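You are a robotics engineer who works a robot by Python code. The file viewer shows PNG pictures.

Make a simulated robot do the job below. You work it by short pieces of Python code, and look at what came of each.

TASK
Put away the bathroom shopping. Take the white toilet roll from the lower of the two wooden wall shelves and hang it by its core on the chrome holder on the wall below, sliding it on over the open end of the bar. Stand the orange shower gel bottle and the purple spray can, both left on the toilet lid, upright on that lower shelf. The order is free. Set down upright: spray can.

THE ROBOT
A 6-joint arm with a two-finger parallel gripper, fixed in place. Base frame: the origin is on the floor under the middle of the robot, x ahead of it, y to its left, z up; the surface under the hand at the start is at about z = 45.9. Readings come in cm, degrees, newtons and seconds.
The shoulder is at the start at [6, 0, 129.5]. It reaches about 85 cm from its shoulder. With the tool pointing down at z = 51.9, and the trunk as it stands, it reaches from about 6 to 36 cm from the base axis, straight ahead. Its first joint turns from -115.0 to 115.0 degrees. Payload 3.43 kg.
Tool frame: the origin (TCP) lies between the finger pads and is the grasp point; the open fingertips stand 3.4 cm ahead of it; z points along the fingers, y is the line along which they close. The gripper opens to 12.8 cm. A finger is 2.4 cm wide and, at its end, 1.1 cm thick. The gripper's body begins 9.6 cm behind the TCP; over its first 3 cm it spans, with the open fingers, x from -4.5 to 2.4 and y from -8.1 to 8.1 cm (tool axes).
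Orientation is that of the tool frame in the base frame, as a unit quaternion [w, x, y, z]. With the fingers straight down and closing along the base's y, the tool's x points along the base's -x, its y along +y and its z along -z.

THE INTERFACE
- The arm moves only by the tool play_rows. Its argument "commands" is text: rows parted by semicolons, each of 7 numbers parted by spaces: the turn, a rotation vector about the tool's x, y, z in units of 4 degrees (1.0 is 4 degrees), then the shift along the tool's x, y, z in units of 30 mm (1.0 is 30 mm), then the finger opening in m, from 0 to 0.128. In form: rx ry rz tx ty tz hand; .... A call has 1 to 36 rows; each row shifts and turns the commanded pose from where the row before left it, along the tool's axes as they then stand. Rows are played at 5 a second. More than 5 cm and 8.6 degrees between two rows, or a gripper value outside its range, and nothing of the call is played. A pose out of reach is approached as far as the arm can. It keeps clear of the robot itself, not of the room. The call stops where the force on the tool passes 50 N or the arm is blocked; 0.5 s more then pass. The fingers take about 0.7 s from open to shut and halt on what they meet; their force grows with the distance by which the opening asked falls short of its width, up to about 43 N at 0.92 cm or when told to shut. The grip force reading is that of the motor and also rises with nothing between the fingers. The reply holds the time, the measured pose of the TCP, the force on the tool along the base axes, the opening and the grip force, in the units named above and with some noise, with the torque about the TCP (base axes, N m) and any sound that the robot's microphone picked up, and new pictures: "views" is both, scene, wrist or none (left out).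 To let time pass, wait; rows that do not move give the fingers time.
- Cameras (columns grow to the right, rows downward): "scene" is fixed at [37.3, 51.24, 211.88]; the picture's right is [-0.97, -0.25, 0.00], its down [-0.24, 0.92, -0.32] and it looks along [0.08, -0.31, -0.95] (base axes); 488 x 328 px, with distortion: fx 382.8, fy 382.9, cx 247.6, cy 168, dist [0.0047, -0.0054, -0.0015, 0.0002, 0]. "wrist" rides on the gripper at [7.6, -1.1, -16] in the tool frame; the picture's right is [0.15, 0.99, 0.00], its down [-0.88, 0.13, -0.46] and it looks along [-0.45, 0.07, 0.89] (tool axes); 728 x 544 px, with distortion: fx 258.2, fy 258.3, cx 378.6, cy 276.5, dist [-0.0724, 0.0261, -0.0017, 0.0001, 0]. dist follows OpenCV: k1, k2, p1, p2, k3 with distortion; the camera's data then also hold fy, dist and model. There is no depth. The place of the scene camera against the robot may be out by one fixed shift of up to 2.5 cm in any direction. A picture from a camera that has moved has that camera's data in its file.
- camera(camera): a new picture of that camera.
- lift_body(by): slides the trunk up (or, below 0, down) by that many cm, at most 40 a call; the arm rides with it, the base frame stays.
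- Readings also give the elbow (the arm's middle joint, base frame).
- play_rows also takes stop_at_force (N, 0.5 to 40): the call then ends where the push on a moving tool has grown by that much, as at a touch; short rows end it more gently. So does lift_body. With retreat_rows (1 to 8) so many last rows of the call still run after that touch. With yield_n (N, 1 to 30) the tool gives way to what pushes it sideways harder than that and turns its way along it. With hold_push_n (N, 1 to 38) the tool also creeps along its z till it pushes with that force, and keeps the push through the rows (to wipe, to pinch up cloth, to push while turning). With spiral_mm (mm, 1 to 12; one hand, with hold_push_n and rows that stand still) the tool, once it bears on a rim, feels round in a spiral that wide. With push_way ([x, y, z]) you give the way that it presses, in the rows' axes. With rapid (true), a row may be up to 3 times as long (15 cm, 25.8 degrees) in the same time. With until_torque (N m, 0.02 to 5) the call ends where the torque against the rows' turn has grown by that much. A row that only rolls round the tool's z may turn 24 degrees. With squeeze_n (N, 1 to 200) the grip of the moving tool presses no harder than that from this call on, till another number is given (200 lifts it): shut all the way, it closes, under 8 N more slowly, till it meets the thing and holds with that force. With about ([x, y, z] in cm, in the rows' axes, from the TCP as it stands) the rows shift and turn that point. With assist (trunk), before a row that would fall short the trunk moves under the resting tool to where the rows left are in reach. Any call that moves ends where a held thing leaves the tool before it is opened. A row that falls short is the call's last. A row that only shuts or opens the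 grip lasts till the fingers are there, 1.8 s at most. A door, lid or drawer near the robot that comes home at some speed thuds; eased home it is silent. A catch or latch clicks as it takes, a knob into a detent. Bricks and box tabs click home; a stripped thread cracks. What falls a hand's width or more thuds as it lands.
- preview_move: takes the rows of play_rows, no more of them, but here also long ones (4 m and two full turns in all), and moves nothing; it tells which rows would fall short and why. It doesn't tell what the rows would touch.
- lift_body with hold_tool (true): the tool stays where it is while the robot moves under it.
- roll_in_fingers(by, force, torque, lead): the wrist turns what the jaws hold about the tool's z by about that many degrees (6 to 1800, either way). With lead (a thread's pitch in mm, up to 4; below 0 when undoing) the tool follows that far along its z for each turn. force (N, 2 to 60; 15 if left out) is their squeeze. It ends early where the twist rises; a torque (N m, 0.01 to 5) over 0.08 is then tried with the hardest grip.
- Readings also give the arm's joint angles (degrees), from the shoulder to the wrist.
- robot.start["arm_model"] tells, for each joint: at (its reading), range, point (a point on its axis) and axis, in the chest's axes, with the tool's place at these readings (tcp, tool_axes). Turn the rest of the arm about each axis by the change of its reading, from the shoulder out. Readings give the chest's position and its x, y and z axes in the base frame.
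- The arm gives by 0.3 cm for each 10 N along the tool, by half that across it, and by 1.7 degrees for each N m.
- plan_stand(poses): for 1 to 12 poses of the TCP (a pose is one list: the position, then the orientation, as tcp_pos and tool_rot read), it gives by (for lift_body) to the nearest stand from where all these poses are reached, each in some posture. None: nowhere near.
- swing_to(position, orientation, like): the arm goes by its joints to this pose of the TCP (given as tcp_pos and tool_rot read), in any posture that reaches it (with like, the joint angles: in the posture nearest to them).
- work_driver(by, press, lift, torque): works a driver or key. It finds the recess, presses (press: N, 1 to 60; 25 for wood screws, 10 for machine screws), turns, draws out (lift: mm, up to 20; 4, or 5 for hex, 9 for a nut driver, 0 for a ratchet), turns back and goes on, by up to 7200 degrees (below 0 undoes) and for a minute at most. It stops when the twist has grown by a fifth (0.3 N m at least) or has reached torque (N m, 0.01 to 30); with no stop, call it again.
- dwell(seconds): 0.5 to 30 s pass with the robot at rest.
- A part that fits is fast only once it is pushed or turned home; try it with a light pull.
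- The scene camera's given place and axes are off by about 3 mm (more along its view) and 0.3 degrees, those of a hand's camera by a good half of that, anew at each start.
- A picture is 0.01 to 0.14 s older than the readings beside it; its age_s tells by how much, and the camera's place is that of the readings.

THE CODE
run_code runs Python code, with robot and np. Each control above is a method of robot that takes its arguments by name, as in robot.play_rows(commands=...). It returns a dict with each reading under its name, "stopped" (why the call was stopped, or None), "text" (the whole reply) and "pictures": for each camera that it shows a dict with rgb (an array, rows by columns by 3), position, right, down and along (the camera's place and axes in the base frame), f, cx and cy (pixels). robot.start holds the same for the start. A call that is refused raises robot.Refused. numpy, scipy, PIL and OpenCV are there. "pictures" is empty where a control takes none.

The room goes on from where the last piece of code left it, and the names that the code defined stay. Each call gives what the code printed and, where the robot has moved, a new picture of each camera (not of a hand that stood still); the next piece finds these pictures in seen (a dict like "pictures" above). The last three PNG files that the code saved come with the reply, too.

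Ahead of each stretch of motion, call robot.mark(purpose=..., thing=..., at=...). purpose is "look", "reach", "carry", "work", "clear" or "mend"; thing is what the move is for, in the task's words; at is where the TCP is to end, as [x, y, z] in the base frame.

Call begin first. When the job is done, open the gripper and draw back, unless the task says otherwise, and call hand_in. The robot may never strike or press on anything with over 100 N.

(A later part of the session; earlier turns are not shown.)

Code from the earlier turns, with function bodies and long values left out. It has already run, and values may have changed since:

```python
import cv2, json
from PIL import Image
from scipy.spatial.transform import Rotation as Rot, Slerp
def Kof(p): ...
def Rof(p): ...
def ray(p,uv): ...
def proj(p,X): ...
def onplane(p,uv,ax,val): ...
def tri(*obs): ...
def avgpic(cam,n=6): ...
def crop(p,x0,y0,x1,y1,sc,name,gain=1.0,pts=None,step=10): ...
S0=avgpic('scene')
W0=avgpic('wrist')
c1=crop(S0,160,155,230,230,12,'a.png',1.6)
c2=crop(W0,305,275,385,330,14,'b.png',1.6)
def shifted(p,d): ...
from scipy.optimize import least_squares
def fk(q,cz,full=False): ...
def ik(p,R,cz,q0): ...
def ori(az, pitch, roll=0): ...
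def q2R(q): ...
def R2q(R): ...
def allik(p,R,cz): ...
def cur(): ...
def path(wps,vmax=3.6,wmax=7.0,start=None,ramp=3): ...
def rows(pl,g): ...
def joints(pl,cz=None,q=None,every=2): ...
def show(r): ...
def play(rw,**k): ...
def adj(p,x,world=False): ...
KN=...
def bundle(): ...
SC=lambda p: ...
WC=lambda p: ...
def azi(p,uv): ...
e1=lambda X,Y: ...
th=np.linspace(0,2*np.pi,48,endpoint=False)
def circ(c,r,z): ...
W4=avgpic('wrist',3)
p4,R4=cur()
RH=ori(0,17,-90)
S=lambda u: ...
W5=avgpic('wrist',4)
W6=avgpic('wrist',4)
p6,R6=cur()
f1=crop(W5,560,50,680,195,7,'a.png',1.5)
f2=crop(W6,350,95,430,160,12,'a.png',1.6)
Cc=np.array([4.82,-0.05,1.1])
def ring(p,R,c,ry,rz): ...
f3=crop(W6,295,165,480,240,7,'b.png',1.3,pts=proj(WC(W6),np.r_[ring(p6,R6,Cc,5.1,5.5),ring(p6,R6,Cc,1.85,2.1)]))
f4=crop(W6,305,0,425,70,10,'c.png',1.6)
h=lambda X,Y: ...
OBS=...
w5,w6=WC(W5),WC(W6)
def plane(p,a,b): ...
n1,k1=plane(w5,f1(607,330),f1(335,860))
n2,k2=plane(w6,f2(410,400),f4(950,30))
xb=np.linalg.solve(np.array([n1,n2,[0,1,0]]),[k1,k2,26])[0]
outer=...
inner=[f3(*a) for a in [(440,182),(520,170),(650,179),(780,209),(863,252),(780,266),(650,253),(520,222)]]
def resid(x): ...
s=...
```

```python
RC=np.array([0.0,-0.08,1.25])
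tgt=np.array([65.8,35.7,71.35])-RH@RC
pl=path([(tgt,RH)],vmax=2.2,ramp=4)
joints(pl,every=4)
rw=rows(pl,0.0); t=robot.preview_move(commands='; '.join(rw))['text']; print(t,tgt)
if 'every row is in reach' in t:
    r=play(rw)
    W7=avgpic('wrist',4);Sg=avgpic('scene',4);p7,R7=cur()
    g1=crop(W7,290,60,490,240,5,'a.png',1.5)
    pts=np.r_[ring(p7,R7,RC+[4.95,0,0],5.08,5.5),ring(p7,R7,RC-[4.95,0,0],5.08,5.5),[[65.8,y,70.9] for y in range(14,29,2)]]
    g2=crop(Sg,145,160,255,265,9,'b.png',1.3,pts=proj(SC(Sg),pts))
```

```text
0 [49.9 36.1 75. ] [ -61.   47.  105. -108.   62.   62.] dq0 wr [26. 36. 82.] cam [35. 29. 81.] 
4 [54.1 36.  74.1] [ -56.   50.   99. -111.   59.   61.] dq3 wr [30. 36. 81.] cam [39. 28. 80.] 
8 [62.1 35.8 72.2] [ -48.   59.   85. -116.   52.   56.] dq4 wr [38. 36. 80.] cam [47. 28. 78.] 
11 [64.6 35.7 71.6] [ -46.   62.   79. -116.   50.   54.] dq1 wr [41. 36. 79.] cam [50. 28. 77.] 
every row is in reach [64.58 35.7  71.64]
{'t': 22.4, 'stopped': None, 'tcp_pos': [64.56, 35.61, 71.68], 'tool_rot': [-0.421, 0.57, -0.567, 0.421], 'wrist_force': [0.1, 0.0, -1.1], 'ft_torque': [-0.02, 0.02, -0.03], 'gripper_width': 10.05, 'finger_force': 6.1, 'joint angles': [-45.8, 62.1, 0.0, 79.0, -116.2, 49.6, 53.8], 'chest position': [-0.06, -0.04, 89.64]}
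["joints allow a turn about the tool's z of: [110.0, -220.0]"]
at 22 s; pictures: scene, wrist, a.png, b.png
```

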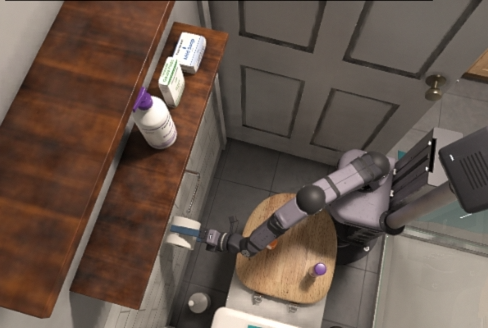

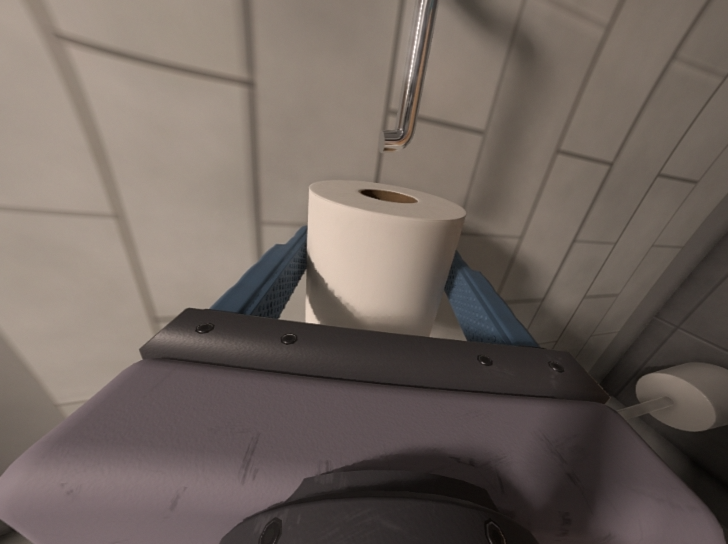

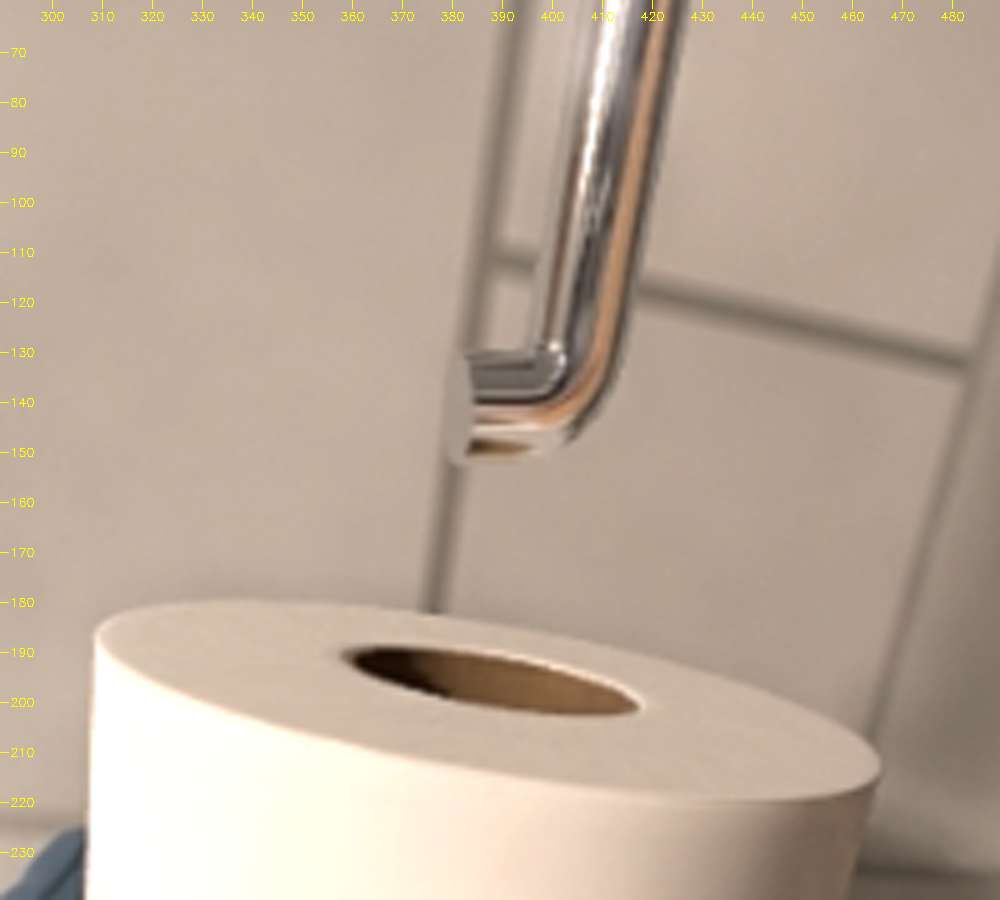

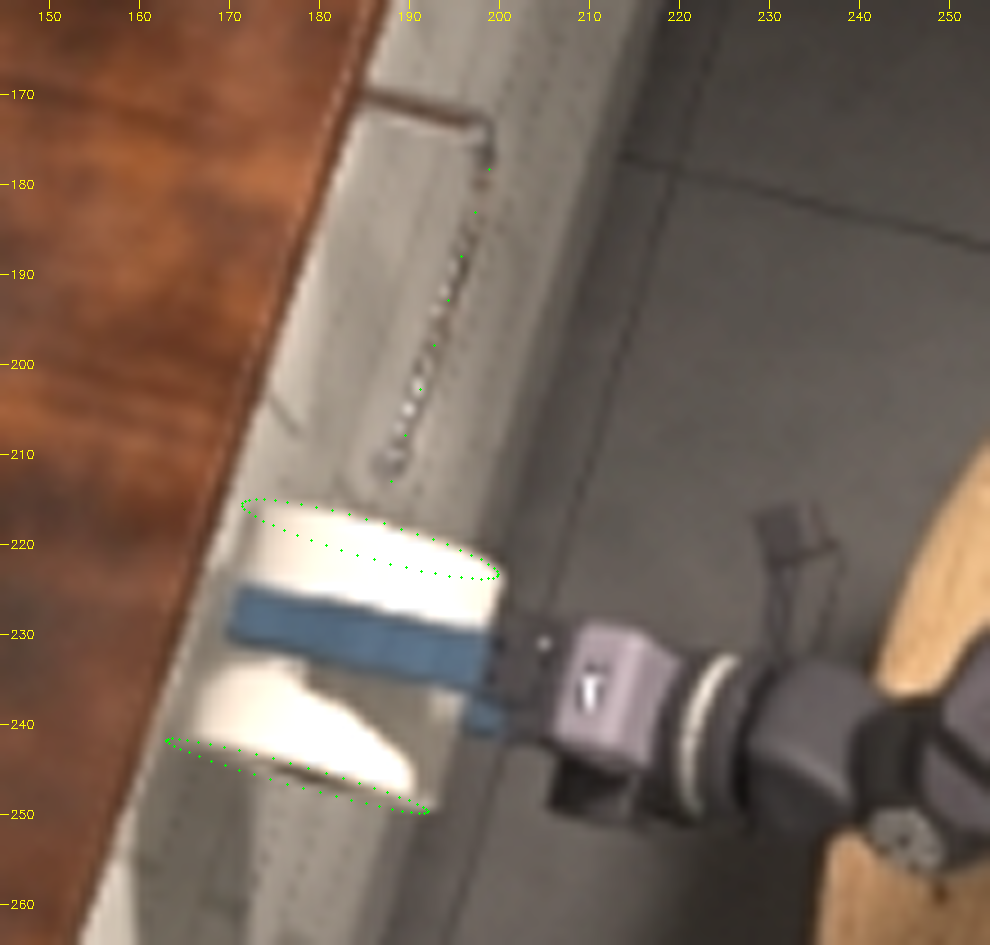

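```python
w7=WC(W7)
print('tip top',tri((w5,f1(287,922)),(w6,f2(252,525)),(w7,g1(459,408))))
for xb in (65.6,66.0,66.4):
    print(xb,[ (nm,onplane(w7,uv,0,xb)[1:]) for nm,uv in [('tiptop',g1(459,408)),('barbot',g1(636,300)),('bartop',g1(537,285)),('end',g1(500,464)),('coretop',g1(340,656)),('corebot',g1(642,706)),('barfar',h(858,2))]])
print('wall',tri((w5,h(990,293)),(w6,h(415,179)),(w7,(54,34))),tri((w5,h(1074,309)),(w6,h(595,211)),(w7,(251,82))))
print(p7+R7@RC,R7[:,0])
```

```text
tip top (array([65.65, 27.65, 72.38]), [0.12, 0.08, 0.07])
65.6 [('tiptop', array([27.71, 72.35])), ('barbot', array([26.25, 70.4 ])), ('bartop', array([26.32, 71.64])), ('end', array([28.23, 71.75])), ('coretop', array([30.65, 73.43])), ('corebot', array([30.9 , 69.22])), ('barfar', array([21.14, 70.93]))]
66.0 [('tiptop', array([27.71, 72.23])), ('barbot', array([26.21, 70.22])), ('bartop', array([26.28, 71.49])), ('end', array([28.24, 71.61])), ('coretop', array([30.72, 73.33])), ('corebot', array([30.98, 69.01])), ('barfar', array([20.97, 70.77]))]
66.4 [('tiptop', array([27.7, 72.1])), ('barbot', array([26.17, 70.04])), ('bartop', array([26.24, 71.35])), ('end', array([28.25, 71.46])), ('coretop', array([30.79, 73.23])), ('corebot', array([31.06, 68.8 ])), ('barfar', array([20.8, 70.6]))]
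wall (array([72.99, 25.32, 89.6 ]), [0.07, 0.05, 0.02]) (array([73.26, 25.21, 80.03]), [0.05, 0.04, 0.02])
[65.78 35.61 71.39] [ 0. -1.  0.]
at 22 s; pictures: none, as the robot has not moved
```

```python
off=RH@RC
end=np.array([65.9,20.7,69.65])-off
robot.mark(purpose='carry',thing='white toilet roll',at=end.round(1).tolist())
pl=path([(np.array([65.9,33.5,71.4])-off,RH),(np.array([65.9,21.7,71.4])-off,RH),(np.array([65.9,20.8,70.8])-off,RH),(end,RH)],vmax=0.5,ramp=0)
rw=rows(pl,0.0);print(len(rw))
r=play(rw,stop_at_force=3)
W8=avgpic('wrist',3);Sh=avgpic('scene',3);p8,R8=cur()
print(p8+R8@RC)
g1=crop(W8,260,20,520,300,4,'a.png',1.5)
g2=crop(Sh,145,145,255,250,9,'b.png',1.3)
```

```text
33
{'t': 29.9, 'stopped': "stopped in row 33: the force on the tool changed by as much as was asked; the commanded pose now lies on the row's line, as far along as the tool got", 'tcp_pos': [64.73, 20.97, 70.06], 'tool_rot': [0.424, -0.567, 0.567, -0.421], 'wrist_force': [1.1, 0.2, 0.5], 'ft_torque': [0.05, -0.04, -0.01], 'gripper_width': 10.03, 'finger_force': 5.9, 'joint angles': [-31.0, 54.1, 0.0, 104.5, -143.4, 55.3, 77.0], 'chest position': [-0.07, -0.04, 89.64]}
["joints allow a turn about the tool's z of: [90.0, -250.0]", "stopped in row 33: the force on the tool changed by as much as was asked; the commanded pose now lies on the row's line, as far along as the tool got"]
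[65.95 20.97 69.78]
at 30 s; pictures: scene, wrist, a.png, b.png
```

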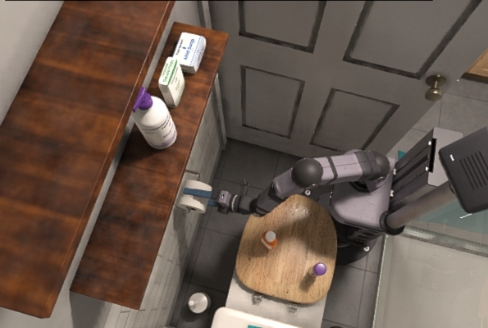

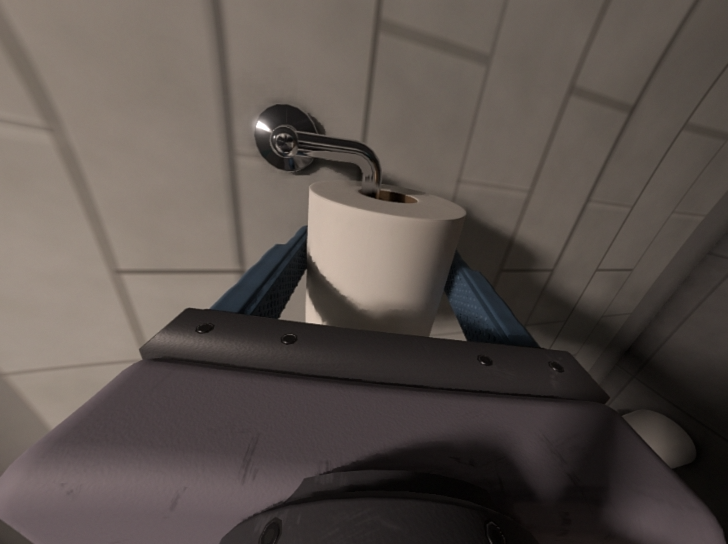

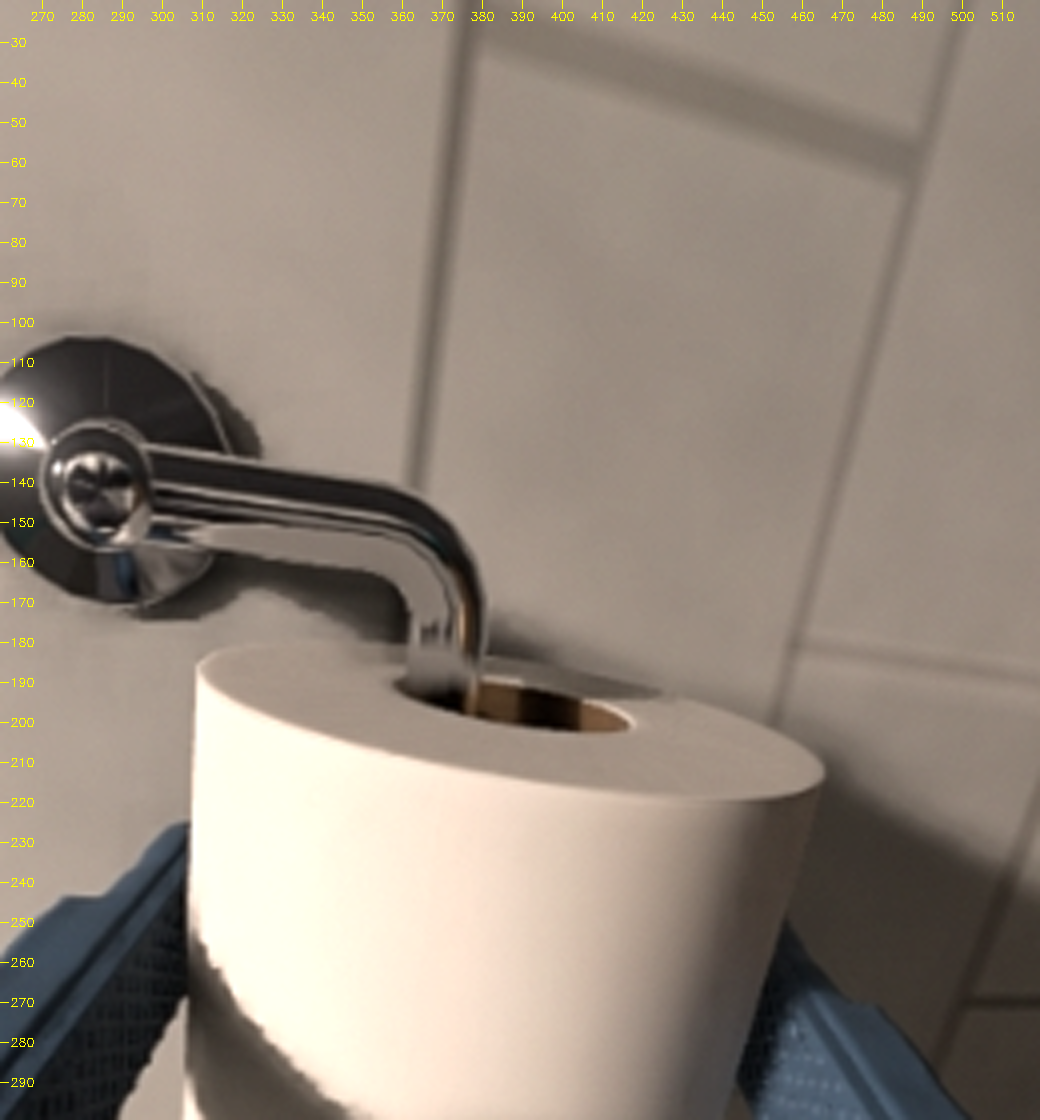

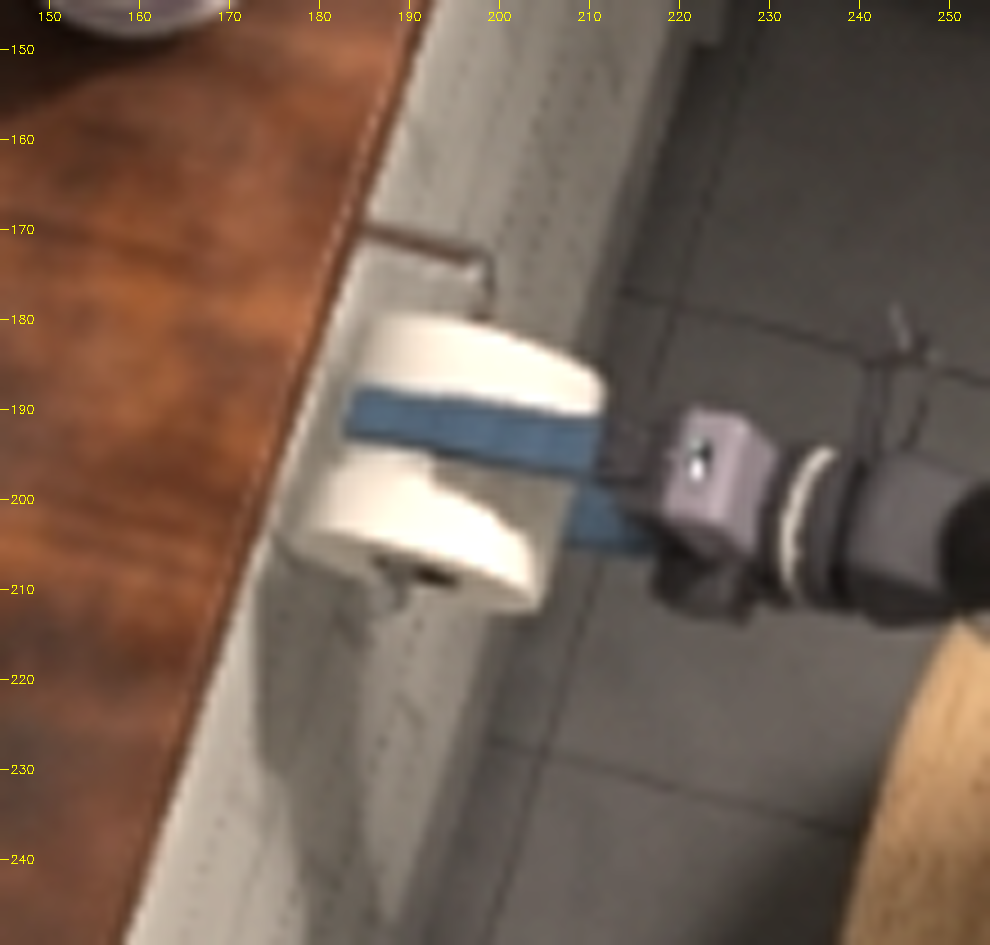

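```python
def boxpts(x,y,z,n=1.0):
    g=np.meshgrid(*[np.linspace(a,b,max(2,int((b-a)/n)+1)) for a,b in (x,y,z)]); return np.c_[g[0].ravel(),g[1].ravel(),g[2].ravel()]
def handpts(g):
    h_=g*50
    P=[boxpts((-1.2,1.2),(h_,h_+1.7),(-9.6,3.4)),boxpts((-1.2,1.2),(-h_-1.7,-h_),(-9.6,3.4)),boxpts((-2.5,2.5),(-8.1,8.1),(-16,-9.6)),boxpts((-4.5,-2),(-1.7,1.7),(-13.5,-9.6)),boxpts((3,10.5),(-3,1),(-19.5,-15))]
    P.append(np.array([[4.3*np.cos(a),4.3*np.sin(a),z] for a in th[::3] for z in np.arange(-30,-15,1.5)]))
    return np.vstack(P)
def dcyl(P,c,r,z0,z1):
    a=np.linalg.norm(P[:,:2]-c,axis=1)-r; b=np.maximum(z0-P[:,2],P[:,2]-z1)
    return (np.hypot(np.maximum(a,0),np.maximum(b,0))+np.minimum(np.maximum(a,b),0)).min()
def dbox(P,lo,hi):
    q=np.maximum(np.array(lo)-P,P-np.array(hi)); return (np.linalg.norm(np.maximum(q,0),axis=1)+np.minimum(q.max(1),0)).min()
OB={'gel':('c',[33.95,27.4],3.7,46,64.5),'can':('c',[12.9,34.5],2.5,46,62.5),'lid':('b',[6,4,0],[44,56,46.5]),'tank':('b',[-1,54,0],[46,75,86]),
 'wall':('b',[72.5,-50,0],[80,80,250]),'shelf':('b',[57.5,-11,127.5],[73,59.5,130]),'upper':('b',[57.5,-11,164.5],[73,59.5,168]),'shampoo':('c',[65.3,22],3.6,130,150)}
def clear(pl,g,extra=None,skip=()):
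    H=handpts(g)
    if extra is not None: H=np.vstack([H,extra])
    out={}
    for i,(p,R) in enumerate(pl):
        P=p+H@R.T
        for k,o in OB.items():
            if k in skip: continue
            d=dcyl(P,*o[1:]) if o[0]=='c' else dbox(P,*o[1:])
            if k not in out or d<out[k][0]: out[k]=(round(float(d),1),i)
    print(out)
p8,R8=cur()
back=p8-10*RH[:,2]+[0,0,-0.2]
plb=path([(p8-1*RH[:,2]+[0,0,-0.2],RH),(back,RH)],vmax=1.0,ramp=2)
q=joints(plb,every=4);clear(plb,0.128)
RCAN=ori(-25,35,180)
sl=Slerp([0,1],Rot.from_matrix([RH,RCAN])); S=lambda u: sl(u).as_matrix()
pl=path([([35,28,75.5],S(0.5)),([11.8,35.2,70],RCAN)],start=plb[-1],vmax=3,wmax=6)
q=joints(pl,q=q);clear(pl,0.128)
pl3=path([([12.9,34.5,56],RCAN)],start=pl[-1],vmax=3,ramp=0)
q=joints(pl3,q=q);clear(pl3,0.09)
print(robot.preview_move(commands='; '.join(rows([plb[0],plb[-1]],0.128)+rows(pl,0.128)+rows(pl3,0.128)))['text'])
```

```text
0 [64.7 21.  70.1] [ -31.   54.  104. -143.   55.   77.] dq0 wr [41. 21. 77.] cam [50. 13. 76.] 
4 [62.  21.  70.4] [ -33.   51.  110. -142.   58.   78.] dq2 wr [38. 21. 78.] cam [47. 13. 76.] 
8 [58.5 21.  71.4] [ -36.   48.  118. -140.   61.   80.] dq2 wr [35. 21. 79.] cam [44. 13. 77.] 
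12 [55.4 21.  72.6] [ -40.   43.  124. -137.   64.   81.] dq1 wr [31. 21. 80.] cam [40. 13. 78.] 
13 [55.2 21.  72.8] [ -40.   43.  125. -137.   64.   81.] dq1 wr [31. 21. 80.] cam [40. 13. 79.] 
{'gel': (5.3, 11), 'can': (21.2, 13), 'lid': (19.9, 6), 'tank': (28.5, 6), 'wall': (2.2, 0), 'shelf': (44.9, 13), 'upper': (80.7, 13), 'shampoo': (48.5, 13)}
0 [55.2 21.  72.8] [ -40.   43.  125. -137.   64.   81.] dq0 wr [31. 21. 80.] cam [40. 13. 79.] 
2 [53.2 21.7 73.4] [ -43.   40.  127. -133.   62.   76.] dq3 wr [29. 22. 81.] cam [38. 14. 80.] 
4 [48.5 23.4 74.4] [ -51.   34.  131. -122.   60.   63.] dq8 wr [25. 24. 84.] cam [35. 17. 83.] 
6 [43.  25.3 75.1] [ -61.   29.  133. -106.   58.   46.] dq9 wr [20. 27. 86.] cam [30. 20. 86.] 
8 [37.5 27.2 75.5] [-72.  27. 131. -89.  59.  29.] dq9 wr [16. 30. 88.] cam [26. 23. 88.] 
10 [32.  29.  75.4] [-81.  27. 127. -74.  62.  13.] dq7 wr [11. 33. 89.] cam [21. 26. 89.] 
12 [26.5 30.8 74.7] [-90.  30. 121. -62.  67.   1.] dq6 wr [ 6. 36. 89.] cam [17. 30. 89.] 
14 [21.  32.4 73.4] [-97.  36. 113. -52.  72. -10.] dq5 wr [ 1. 39. 88.] cam [12. 34. 89.] 
16 [15.7 34.1 71.6] [-103.   43.  103.  -44.   78.  -20.] dq5 wr [-3. 42. 86.] cam [ 8. 37. 87.] 
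18 [12.4 35.  70.3] [-106.   48.   96.  -39.   82.  -26.] dq3 wr [-6. 44. 85.] cam [ 5. 39. 86.] 
19 [11.8 35.2 70. ] [-106.   49.   94.  -38.   82.  -27.] dq2 wr [-7. 44. 84.] cam [ 4. 40. 85.] 
{'gel': (3.2, 8), 'can': (5.9, 19), 'lid': (19.6, 4), 'tank': (5.3, 19), 'wall': (11.7, 0), 'shelf': (44.2, 4), 'upper': (78.9, 5), 'shampoo': (48.0, 3)}
0 [11.8 35.2 70. ] [-106.   49.   94.  -38.   82.  -27.] dq0 wr [-7. 44. 84.] cam [ 4. 40. 85.] 
2 [12.2 34.9 64.4] [-106.   57.   92.  -39.   77.  -23.] dq4 wr [-6. 44. 79.] cam [ 5. 40. 80.] 
4 [12.7 34.6 58.8] [-105.   65.   88.  -41.   74.  -20.] dq4 wr [-6. 43. 73.] cam [ 5. 39. 74.] 
5 [12.9 34.5 56. ] [-105.   70.   86.  -41.   72.  -19.] dq5 wr [-6. 43. 70.] cam [ 5. 39. 71.] 
{'gel': (15.0, 5), 'can': (1.9, 2), 'lid': (6.6, 5), 'tank': (5.3, 0), 'wall': (53.8, 5), 'shelf': (64.3, 0), 'upper': (91.9, 0), 'shampoo': (71.4, 0)}
every row is in reach
at 30 s; pictures: scene, wrist
```

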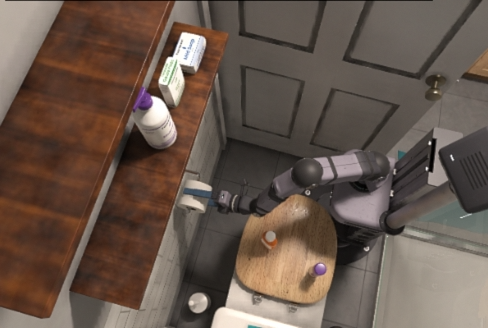

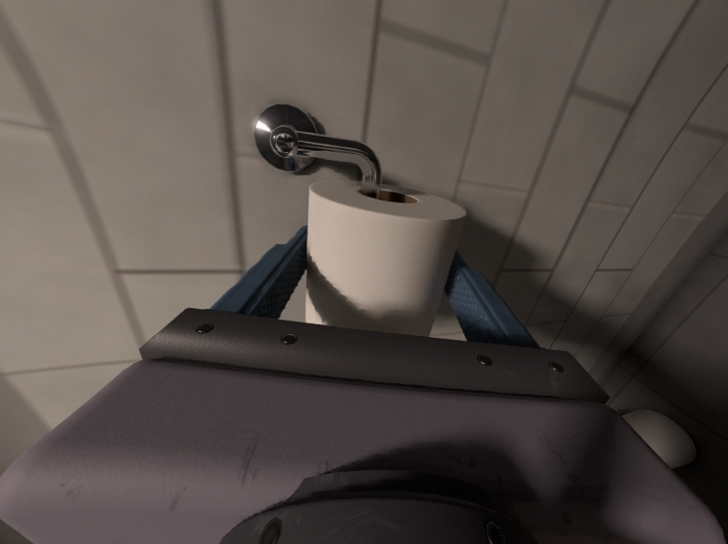

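```python
robot.mark(purpose='clear',thing='white toilet roll',at=back.round(1).tolist())
r=play(['0 0 0 0 0 0 0.128']+rows(plb,0.128))
W9=avgpic('wrist',3);Si=avgpic('scene',3);p9,R9=cur()
g1=crop(W9,260,60,520,340,4,'a.png',1.5)
g2=crop(Si,145,145,255,250,9,'b.png',1.3)
g3=crop(W0,440,110,540,200,9,'c.png',1.3)
for z in (75,80): print(onplane(WC(W0),(473,145),2,z),onplane(WC(W0),(497,153),2,z))
```

```text
{'t': 33.2, 'stopped': None, 'tcp_pos': [55.15, 20.83, 72.97], 'tool_rot': [-0.421, 0.57, -0.568, 0.419], 'wrist_force': [0.6, -0.2, -1.0], 'ft_torque': [0.0, 0.0, 0.0], 'gripper_width': 12.8, 'finger_force': 0.1, 'joint angles': [-39.5, 42.5, 0.0, 124.9, -137.3, 63.2, 81.2], 'chest position': [-0.07, -0.04, 89.64]}
["joints allow a turn about the tool's z of: [90.0, -250.0]"]
[ 1.54 56.62 75.  ] [ 2.53 65.13 75.  ]
[ 1.78 54.96 80.  ] [ 2.71 63.   80.  ]
at 33 s; pictures: scene, wrist, a.png, b.png, c.png
```

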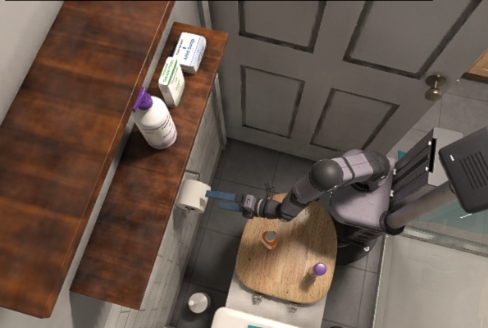

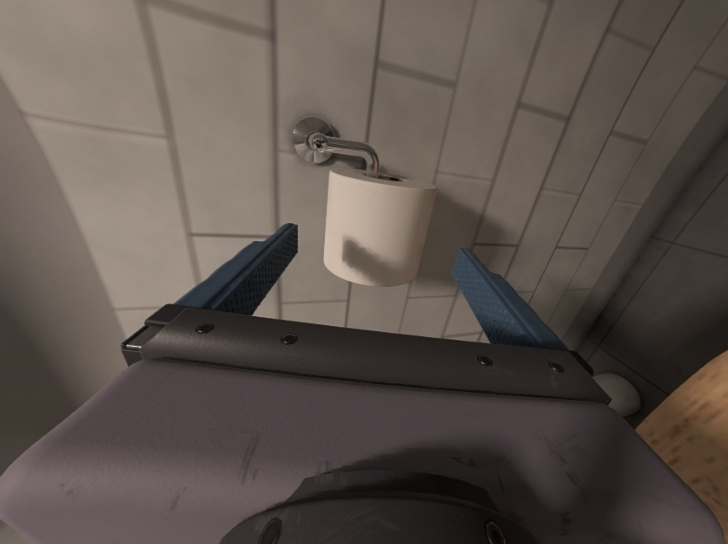

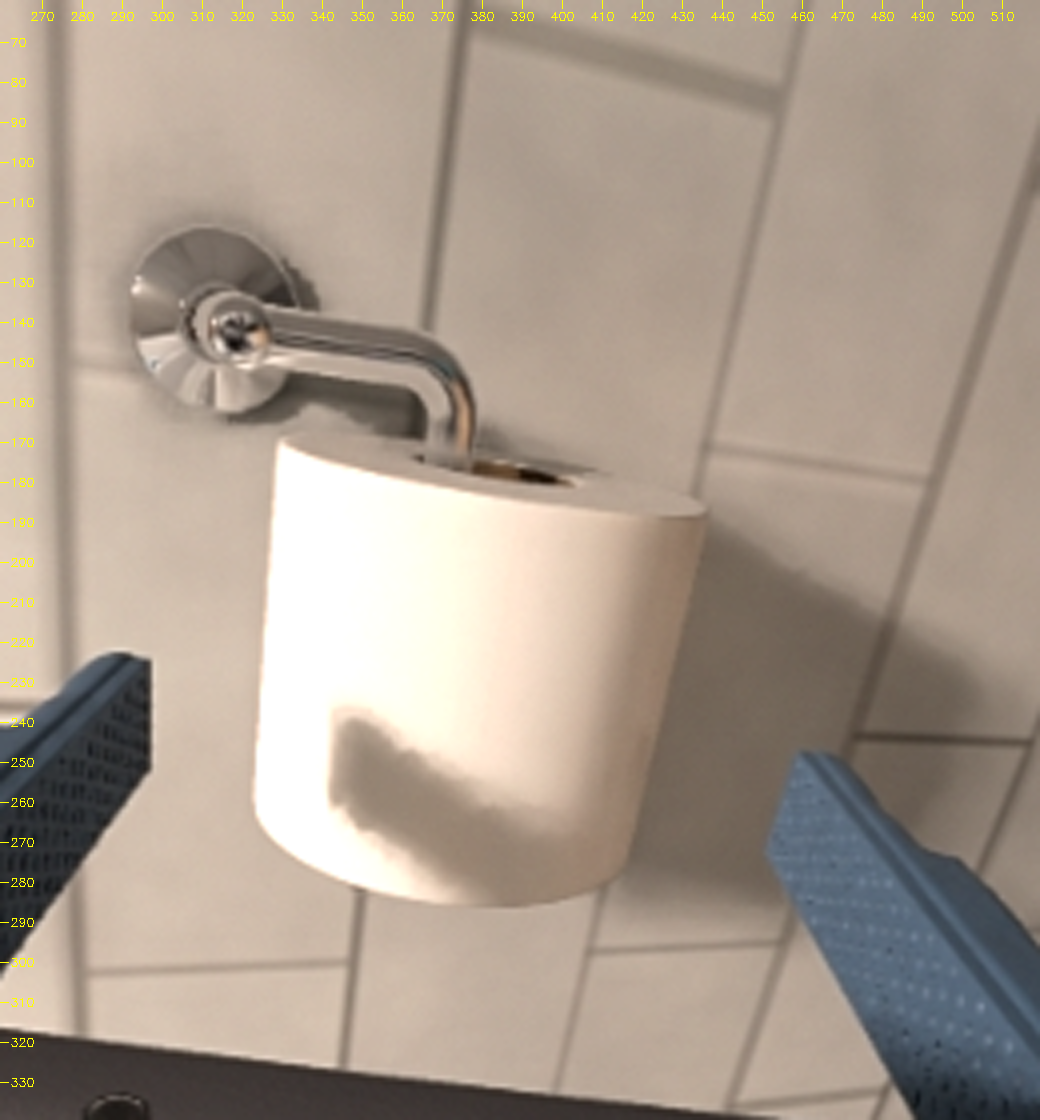

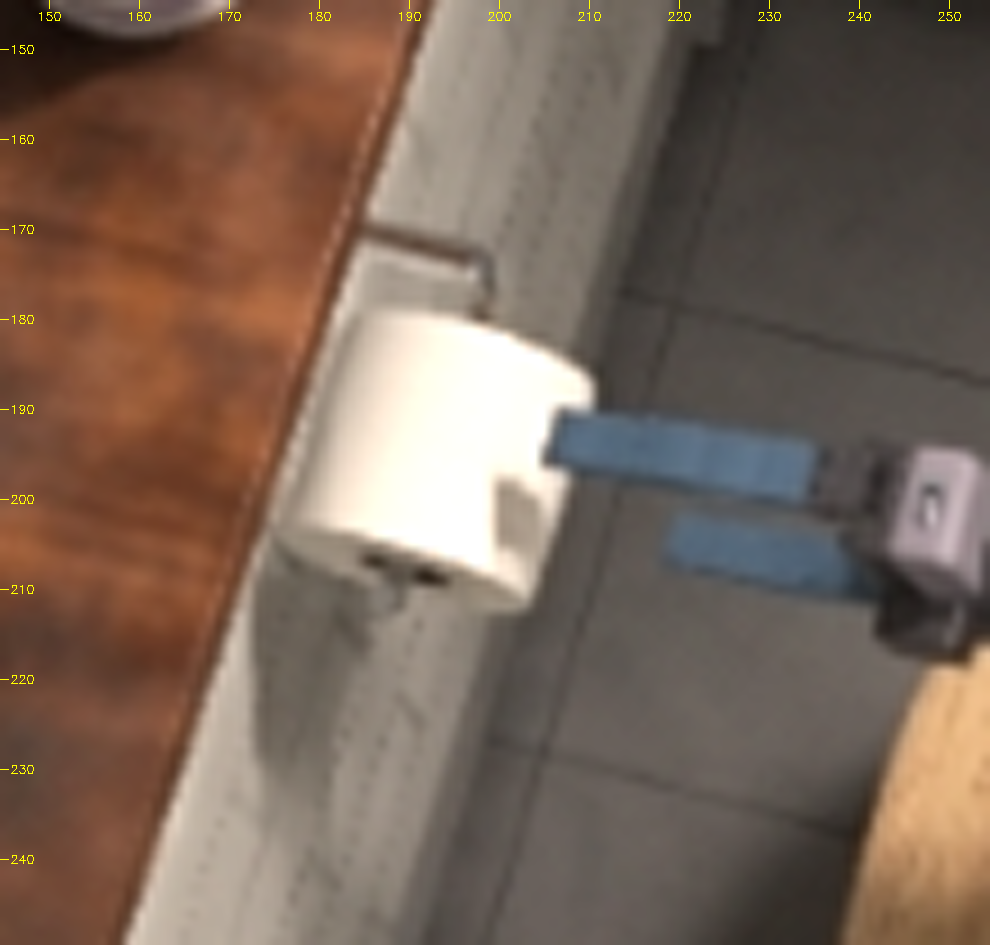

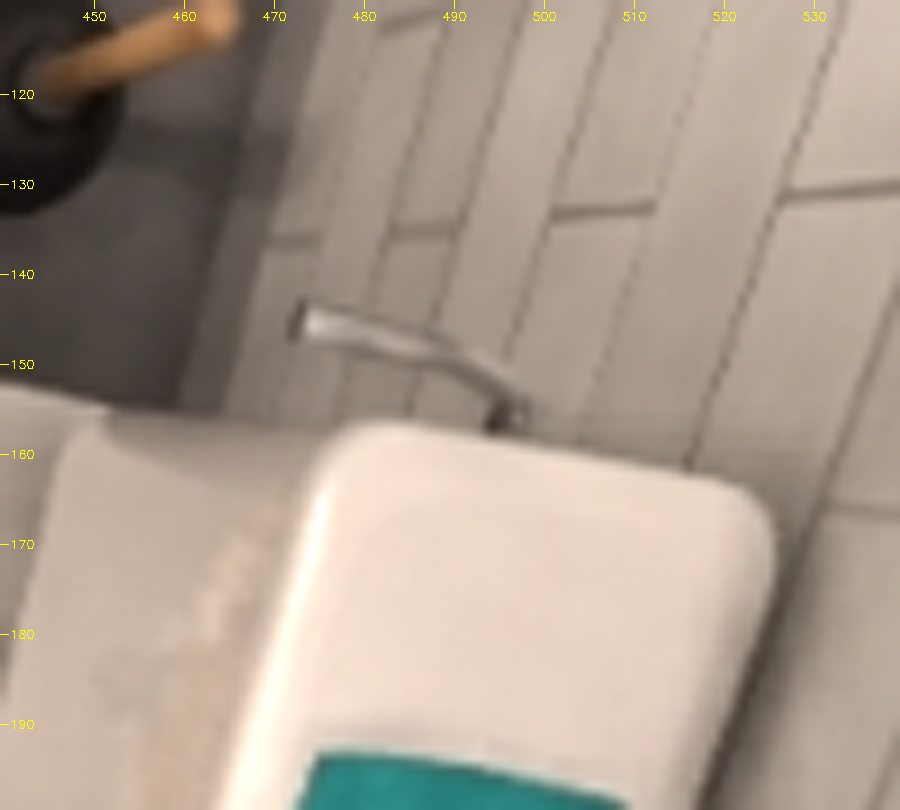

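```python
RCAN=ori(-22,35,180)
sl=Slerp([0,1],Rot.from_matrix([RH,RCAN])); S=lambda u: sl(u).as_matrix()
pl=path([([35,28,77.5],S(0.5)),([11.8,35.0,69],RCAN)],vmax=3,wmax=6)
q=joints(pl,every=6);clear(pl,0.128)
rw=rows(pl,[0.128,0.128,0.095]); t=robot.preview_move(commands='; '.join(rw))['text']; print(t)
if 'every row is in reach' in t:
    robot.mark(purpose='reach',thing='purple spray can',at=[12.9,34.5,56])
    r=play(rw)
    W10=avgpic('wrist',4);Sj=avgpic('scene',3);p10,R10=cur()
    Image.fromarray(W10['rgb']).resize((728*2,544*2),Image.LANCZOS).save('a.png')
```

```text
0 [55.2 20.8 73. ] [ -39.   42.  125. -137.   63.   81.] dq0 wr [31. 21. 80.] cam [40. 13. 79.] 
6 [43.8 25.  76.7] [ -60.   27.  134. -108.   57.   46.] dq9 wr [21. 26. 87.] cam [31. 19. 87.] 
12 [27.8 30.3 76.6] [-88.  26. 124. -66.  66.   1.] dq6 wr [ 7. 34. 90.] cam [18. 29. 91.] 
18 [13.5 34.5 70.2] [-106.   46.  101.  -42.   78.  -23.] dq4 wr [-6. 42. 85.] cam [ 6. 38. 86.] 
20 [11.8 35.  69. ] [-107.   49.   97.  -40.   80.  -26.] dq1 wr [-7. 43. 83.] cam [ 4. 39. 84.] 
{'gel': (5.1, 8), 'can': (5.3, 20), 'lid': (19.6, 20), 'tank': (6.0, 20), 'wall': (11.7, 0), 'shelf': (43.1, 5), 'upper': (77.4, 6), 'shampoo': (47.0, 4)}
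every row is in reach
{'t': 37.7, 'stopped': None, 'tcp_pos': [11.76, 35.19, 69.24], 'tool_rot': [0.089, 0.871, -0.17, 0.452], 'wrist_force': [0.5, -0.5, -0.2], 'ft_torque': [-0.03, -0.04, 0.0], 'gripper_width': 9.49, 'finger_force': 0.1, 'joint angles': [-107.1, 49.1, 0.0, 96.0, -40.0, 80.0, -26.9], 'chest position': [-0.06, -0.04, 89.64]}
["joints allow a turn about the tool's z of: [200.0, -140.0]"]
at 38 s; pictures: scene, wrist, a.png
```

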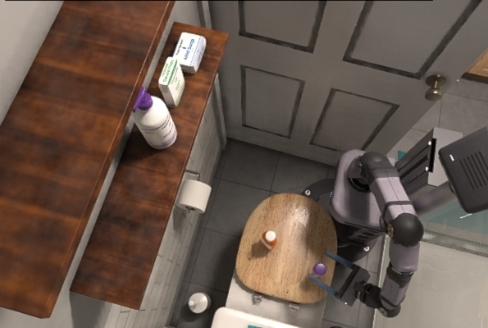

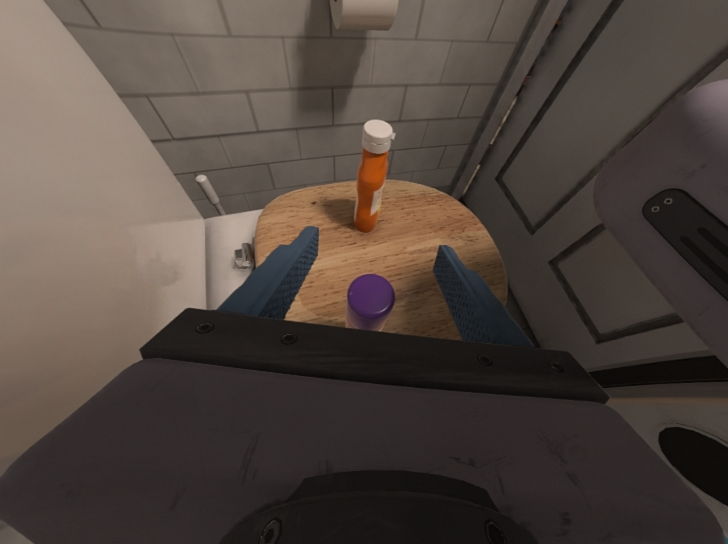

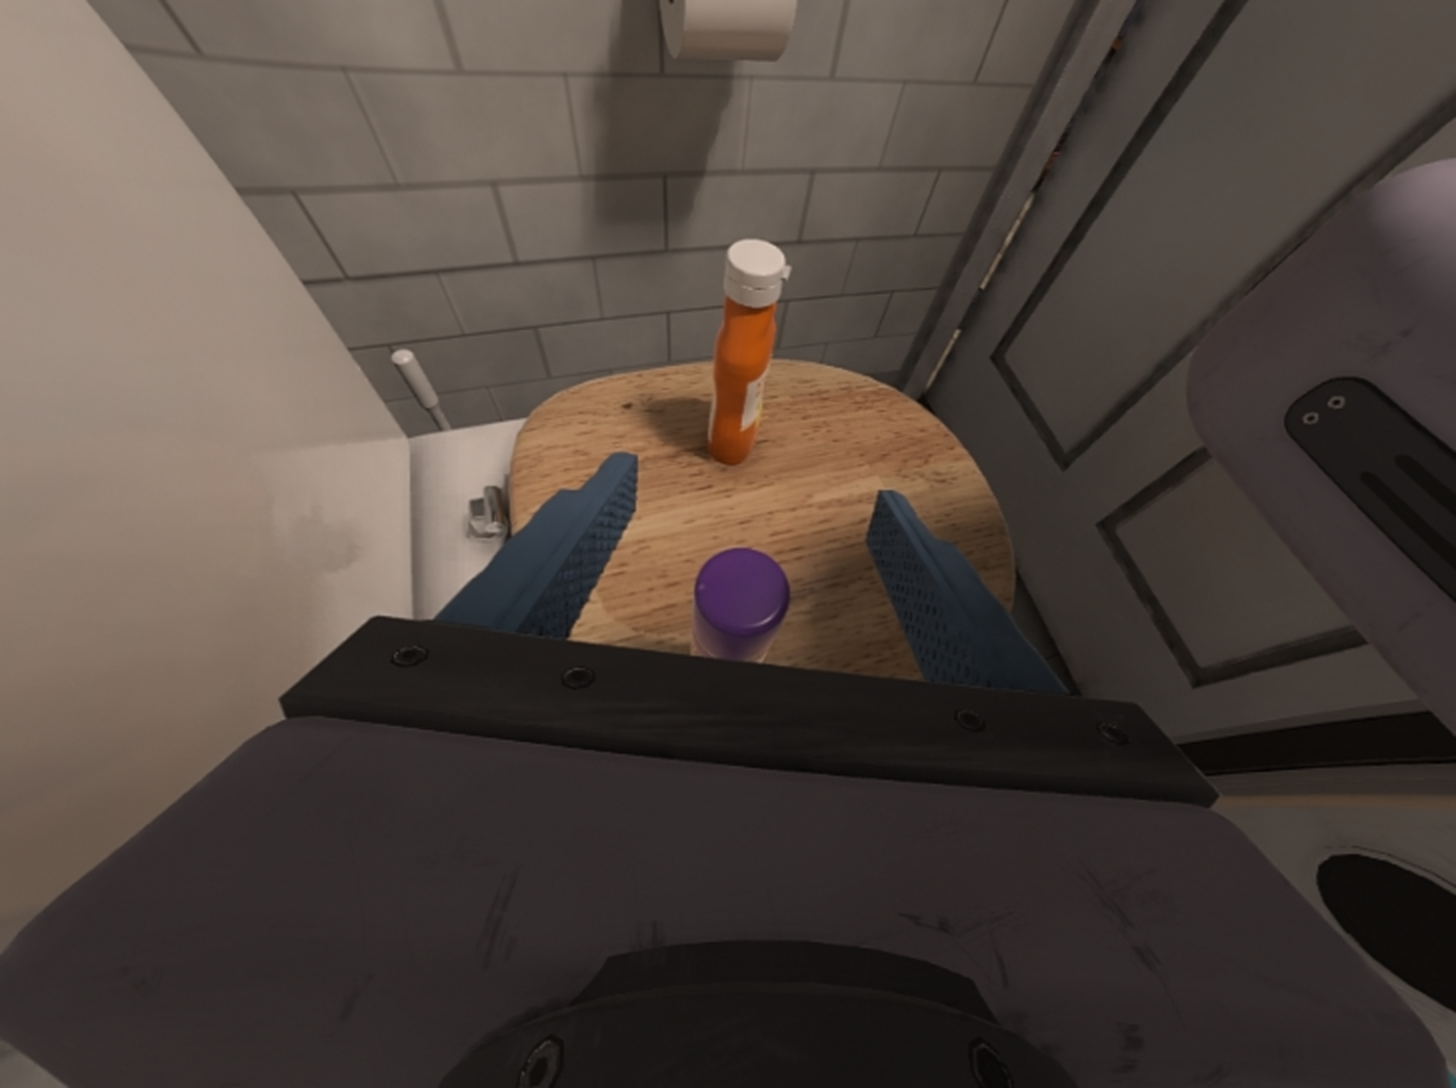

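```python
OBS[0].append(('w',W10,h(627,406)))
OBS[2].append(('w',W10,h(756,258)))
OBS[3].append(('w',W10,h(742,590)))
OBS[4].append(('w',W10,h(402,358)))
def bundle():
    X0=np.array([tri(*[(p,uv) for _,p,uv in o])[0] for o in OBS])
    ids=[]
    for o in OBS:
        for t,p,uv in o:
            if t=='w' and id(p) not in ids: ids.append(id(p))
    n=len(ids)
    def f(x):
        xs,xw,xp,X=x[:6],x[6:12],x[12:12+6*n].reshape(n,6),x[12+6*n:].reshape(-1,3); r=[xs[:3]/1.5,xs[3:]/0.3,xw[:3]/0.2,xw[3:]/0.2,xp[:,:3].ravel()/0.08,xp[:,3:].ravel()/0.15]
        cs=adj(S0,xs,True)
        for o,P in zip(OBS,X):
            for t,p,uv in o: r.append((proj(cs if t=='s' else adj(p,xw+xp[ids.index(id(p))]),P)[0]-uv)/0.6)
        for t,p,uv,P in KN: r.append((proj(cs if t=='s' else adj(p,xw),P)[0]-uv)/2.0)
        return np.concatenate(r)
    s=least_squares(f,np.r_[np.zeros(12+6*n),X0.ravel()])
    print('scene',s.x[:6],'wrist',s.x[6:12],'rms',np.sqrt(np.mean(s.fun**2)),'max',np.abs(s.fun).max()); print(s.x[12+6*n:].reshape(-1,3)); print(s.x[12:12+6*n].reshape(n,6))
    return s.x[:6],s.x[6:12]
XS,XW=bundle()
k1=crop(W10,325,110,415,245,8,'a.png',1.3)
k2=crop(W10,325,260,415,345,10,'b.png',1.8)
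w10=WC(W10)
for z in (61,62): print(onplane(w10,h(742,590),2,z),np.linalg.norm(onplane(w10,h(695,588),2,z-.3)-onplane(w10,h(790,596),2,z-.3)))
```

```text
scene [-0.35  0.72 -0.17 -0.01  0.16  0.01] wrist [ 0.15 -0.07  0.01 -0.19  0.23  0.1 ] rms 0.4081783193738097 max 1.3714461989800952
[[ 40.04  36.19  46.47]
 [ 21.67  45.18  46.94]
 [ 33.84  27.44  64.68]
 [ 12.82  34.48  62.38]
 [ 59.82  59.41  38.92]
 [ 65.57  27.57  72.42]
 [ 65.52  13.84  76.56]
 [-17.66  11.59   6.96]
 [ 57.46  59.2  130.01]
 [ 72.22  59.43 129.99]
 [ 64.09  14.35 140.31]
 [ 62.34   4.26 133.19]
 [ 62.31   4.26 130.09]
 [ 62.47  -4.43 133.3 ]
 [ 72.84  25.25  89.68]
 [ 73.13  25.13  80.07]]
[[ 0.01  0.02  0.   -0.12  0.04 -0.03]
 [-0.01 -0.02 -0.    0.06 -0.01  0.03]
 [-0.    0.02 -0.   -0.09  0.03  0.09]
 [ 0.03 -0.02 -0.    0.03  0.09 -0.04]
 [ 0.    0.   -0.01 -0.   -0.02  0.  ]]
[13.3  34.17 61.  ] 4.831953278961692
[12.91 34.39 62.  ] 4.630168057370196
at 38 s; pictures: a.png, b.png
```

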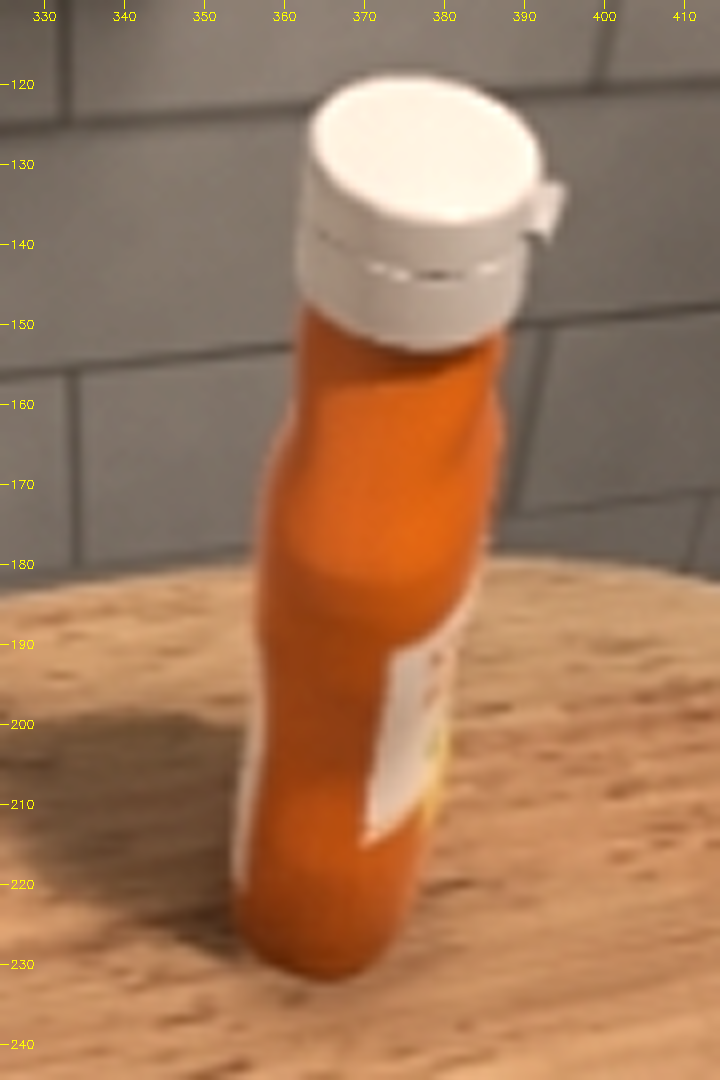

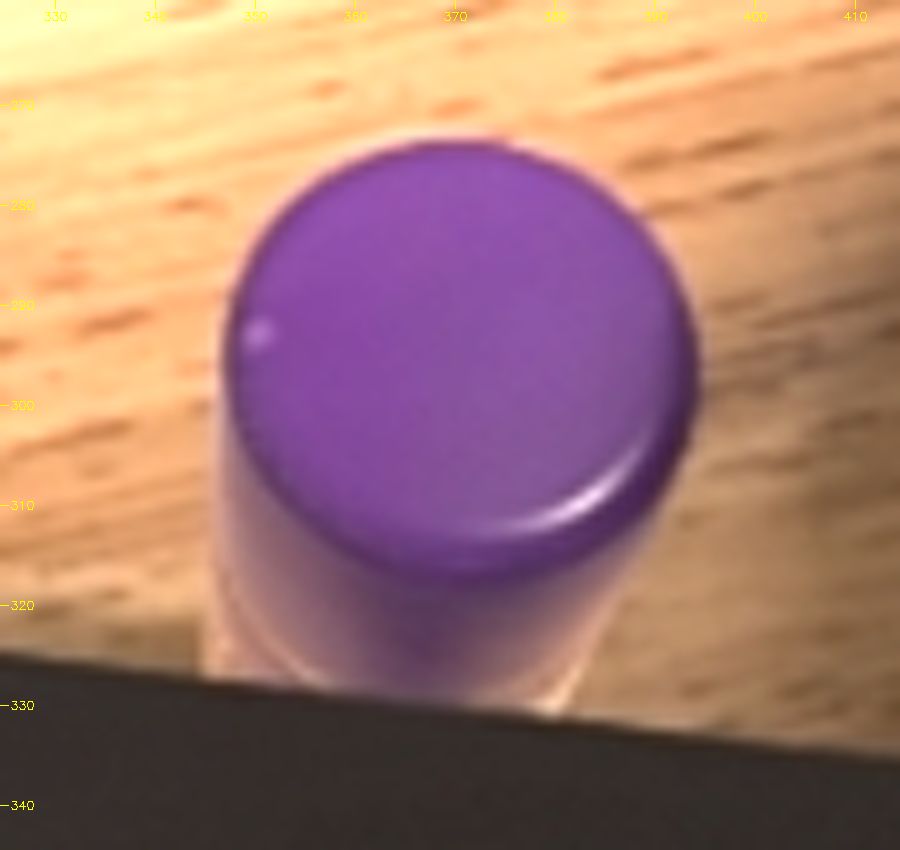

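```python
cal=[(W0,np.array(robot.start['tcp_pos']),q2R(robot.start['tool_rot'])),(W4,p4,R4),(W6,p6,R6)]
RTC=Rot.from_matrix([R.T@Rof(W) for W,p,R in cal]).mean().as_matrix()
TC=np.array([(Rof(W)@RTC.T).T@(W['position']-p) for W,p,R in cal]);print(TC);TC=TC.mean(0)
def settled(W):
    R=Rot.from_matrix(Rof(W)@RTC.T).as_matrix(); return W['position']-R@TC,R
print(settled(W10)[0],p10)
GC=np.array([12.85,34.45,55.0])
pl=path([(GC,RCAN)],vmax=2.0,ramp=3,start=settled(W10))
clear(pl,0.095)
robot.mark(purpose='reach',thing='purple spray can',at=GC.tolist())
r=play(rows(pl,0.095))
W11=avgpic('wrist',3);p11,R11=settled(W11);print(p11)
pts=np.r_[circ(GC,2.3,62.1),circ(GC,2.4,55),circ(GC,2.4,46.3)]
k3=crop(W11,270,110,490,350,4,'a.png',1.5,pts=proj(WC(W11),pts))
```

```text
[[  7.5   -1.24 -16.01]
 [  7.44  -1.16 -16.05]
 [  7.77  -1.37 -16.03]]
[11.81 34.97 69.22] [11.76 35.19 69.24]
{'gel': (15.3, 11), 'can': (2.2, 11), 'lid': (5.6, 11), 'tank': (6.0, 0), 'wall': (54.0, 10), 'shelf': (65.0, 0), 'upper': (92.7, 0), 'shampoo': (72.0, 0)}
{'t': 40.2, 'stopped': None, 'tcp_pos': [12.82, 34.86, 54.76], 'tool_rot': [0.089, 0.871, -0.171, 0.452], 'wrist_force': [-0.1, 0.1, 1.0], 'ft_torque': [0.04, -0.03, -0.01], 'gripper_width': 9.49, 'finger_force': 0.0, 'joint angles': [-105.9, 71.6, 0.0, 85.3, -42.9, 70.8, -19.1], 'chest position': [-0.07, -0.04, 89.64]}
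["joints allow a turn about the tool's z of: [190.0, -150.0]"]
[12.95 34.61 54.84]
at 40 s; pictures: scene, wrist, a.png
```

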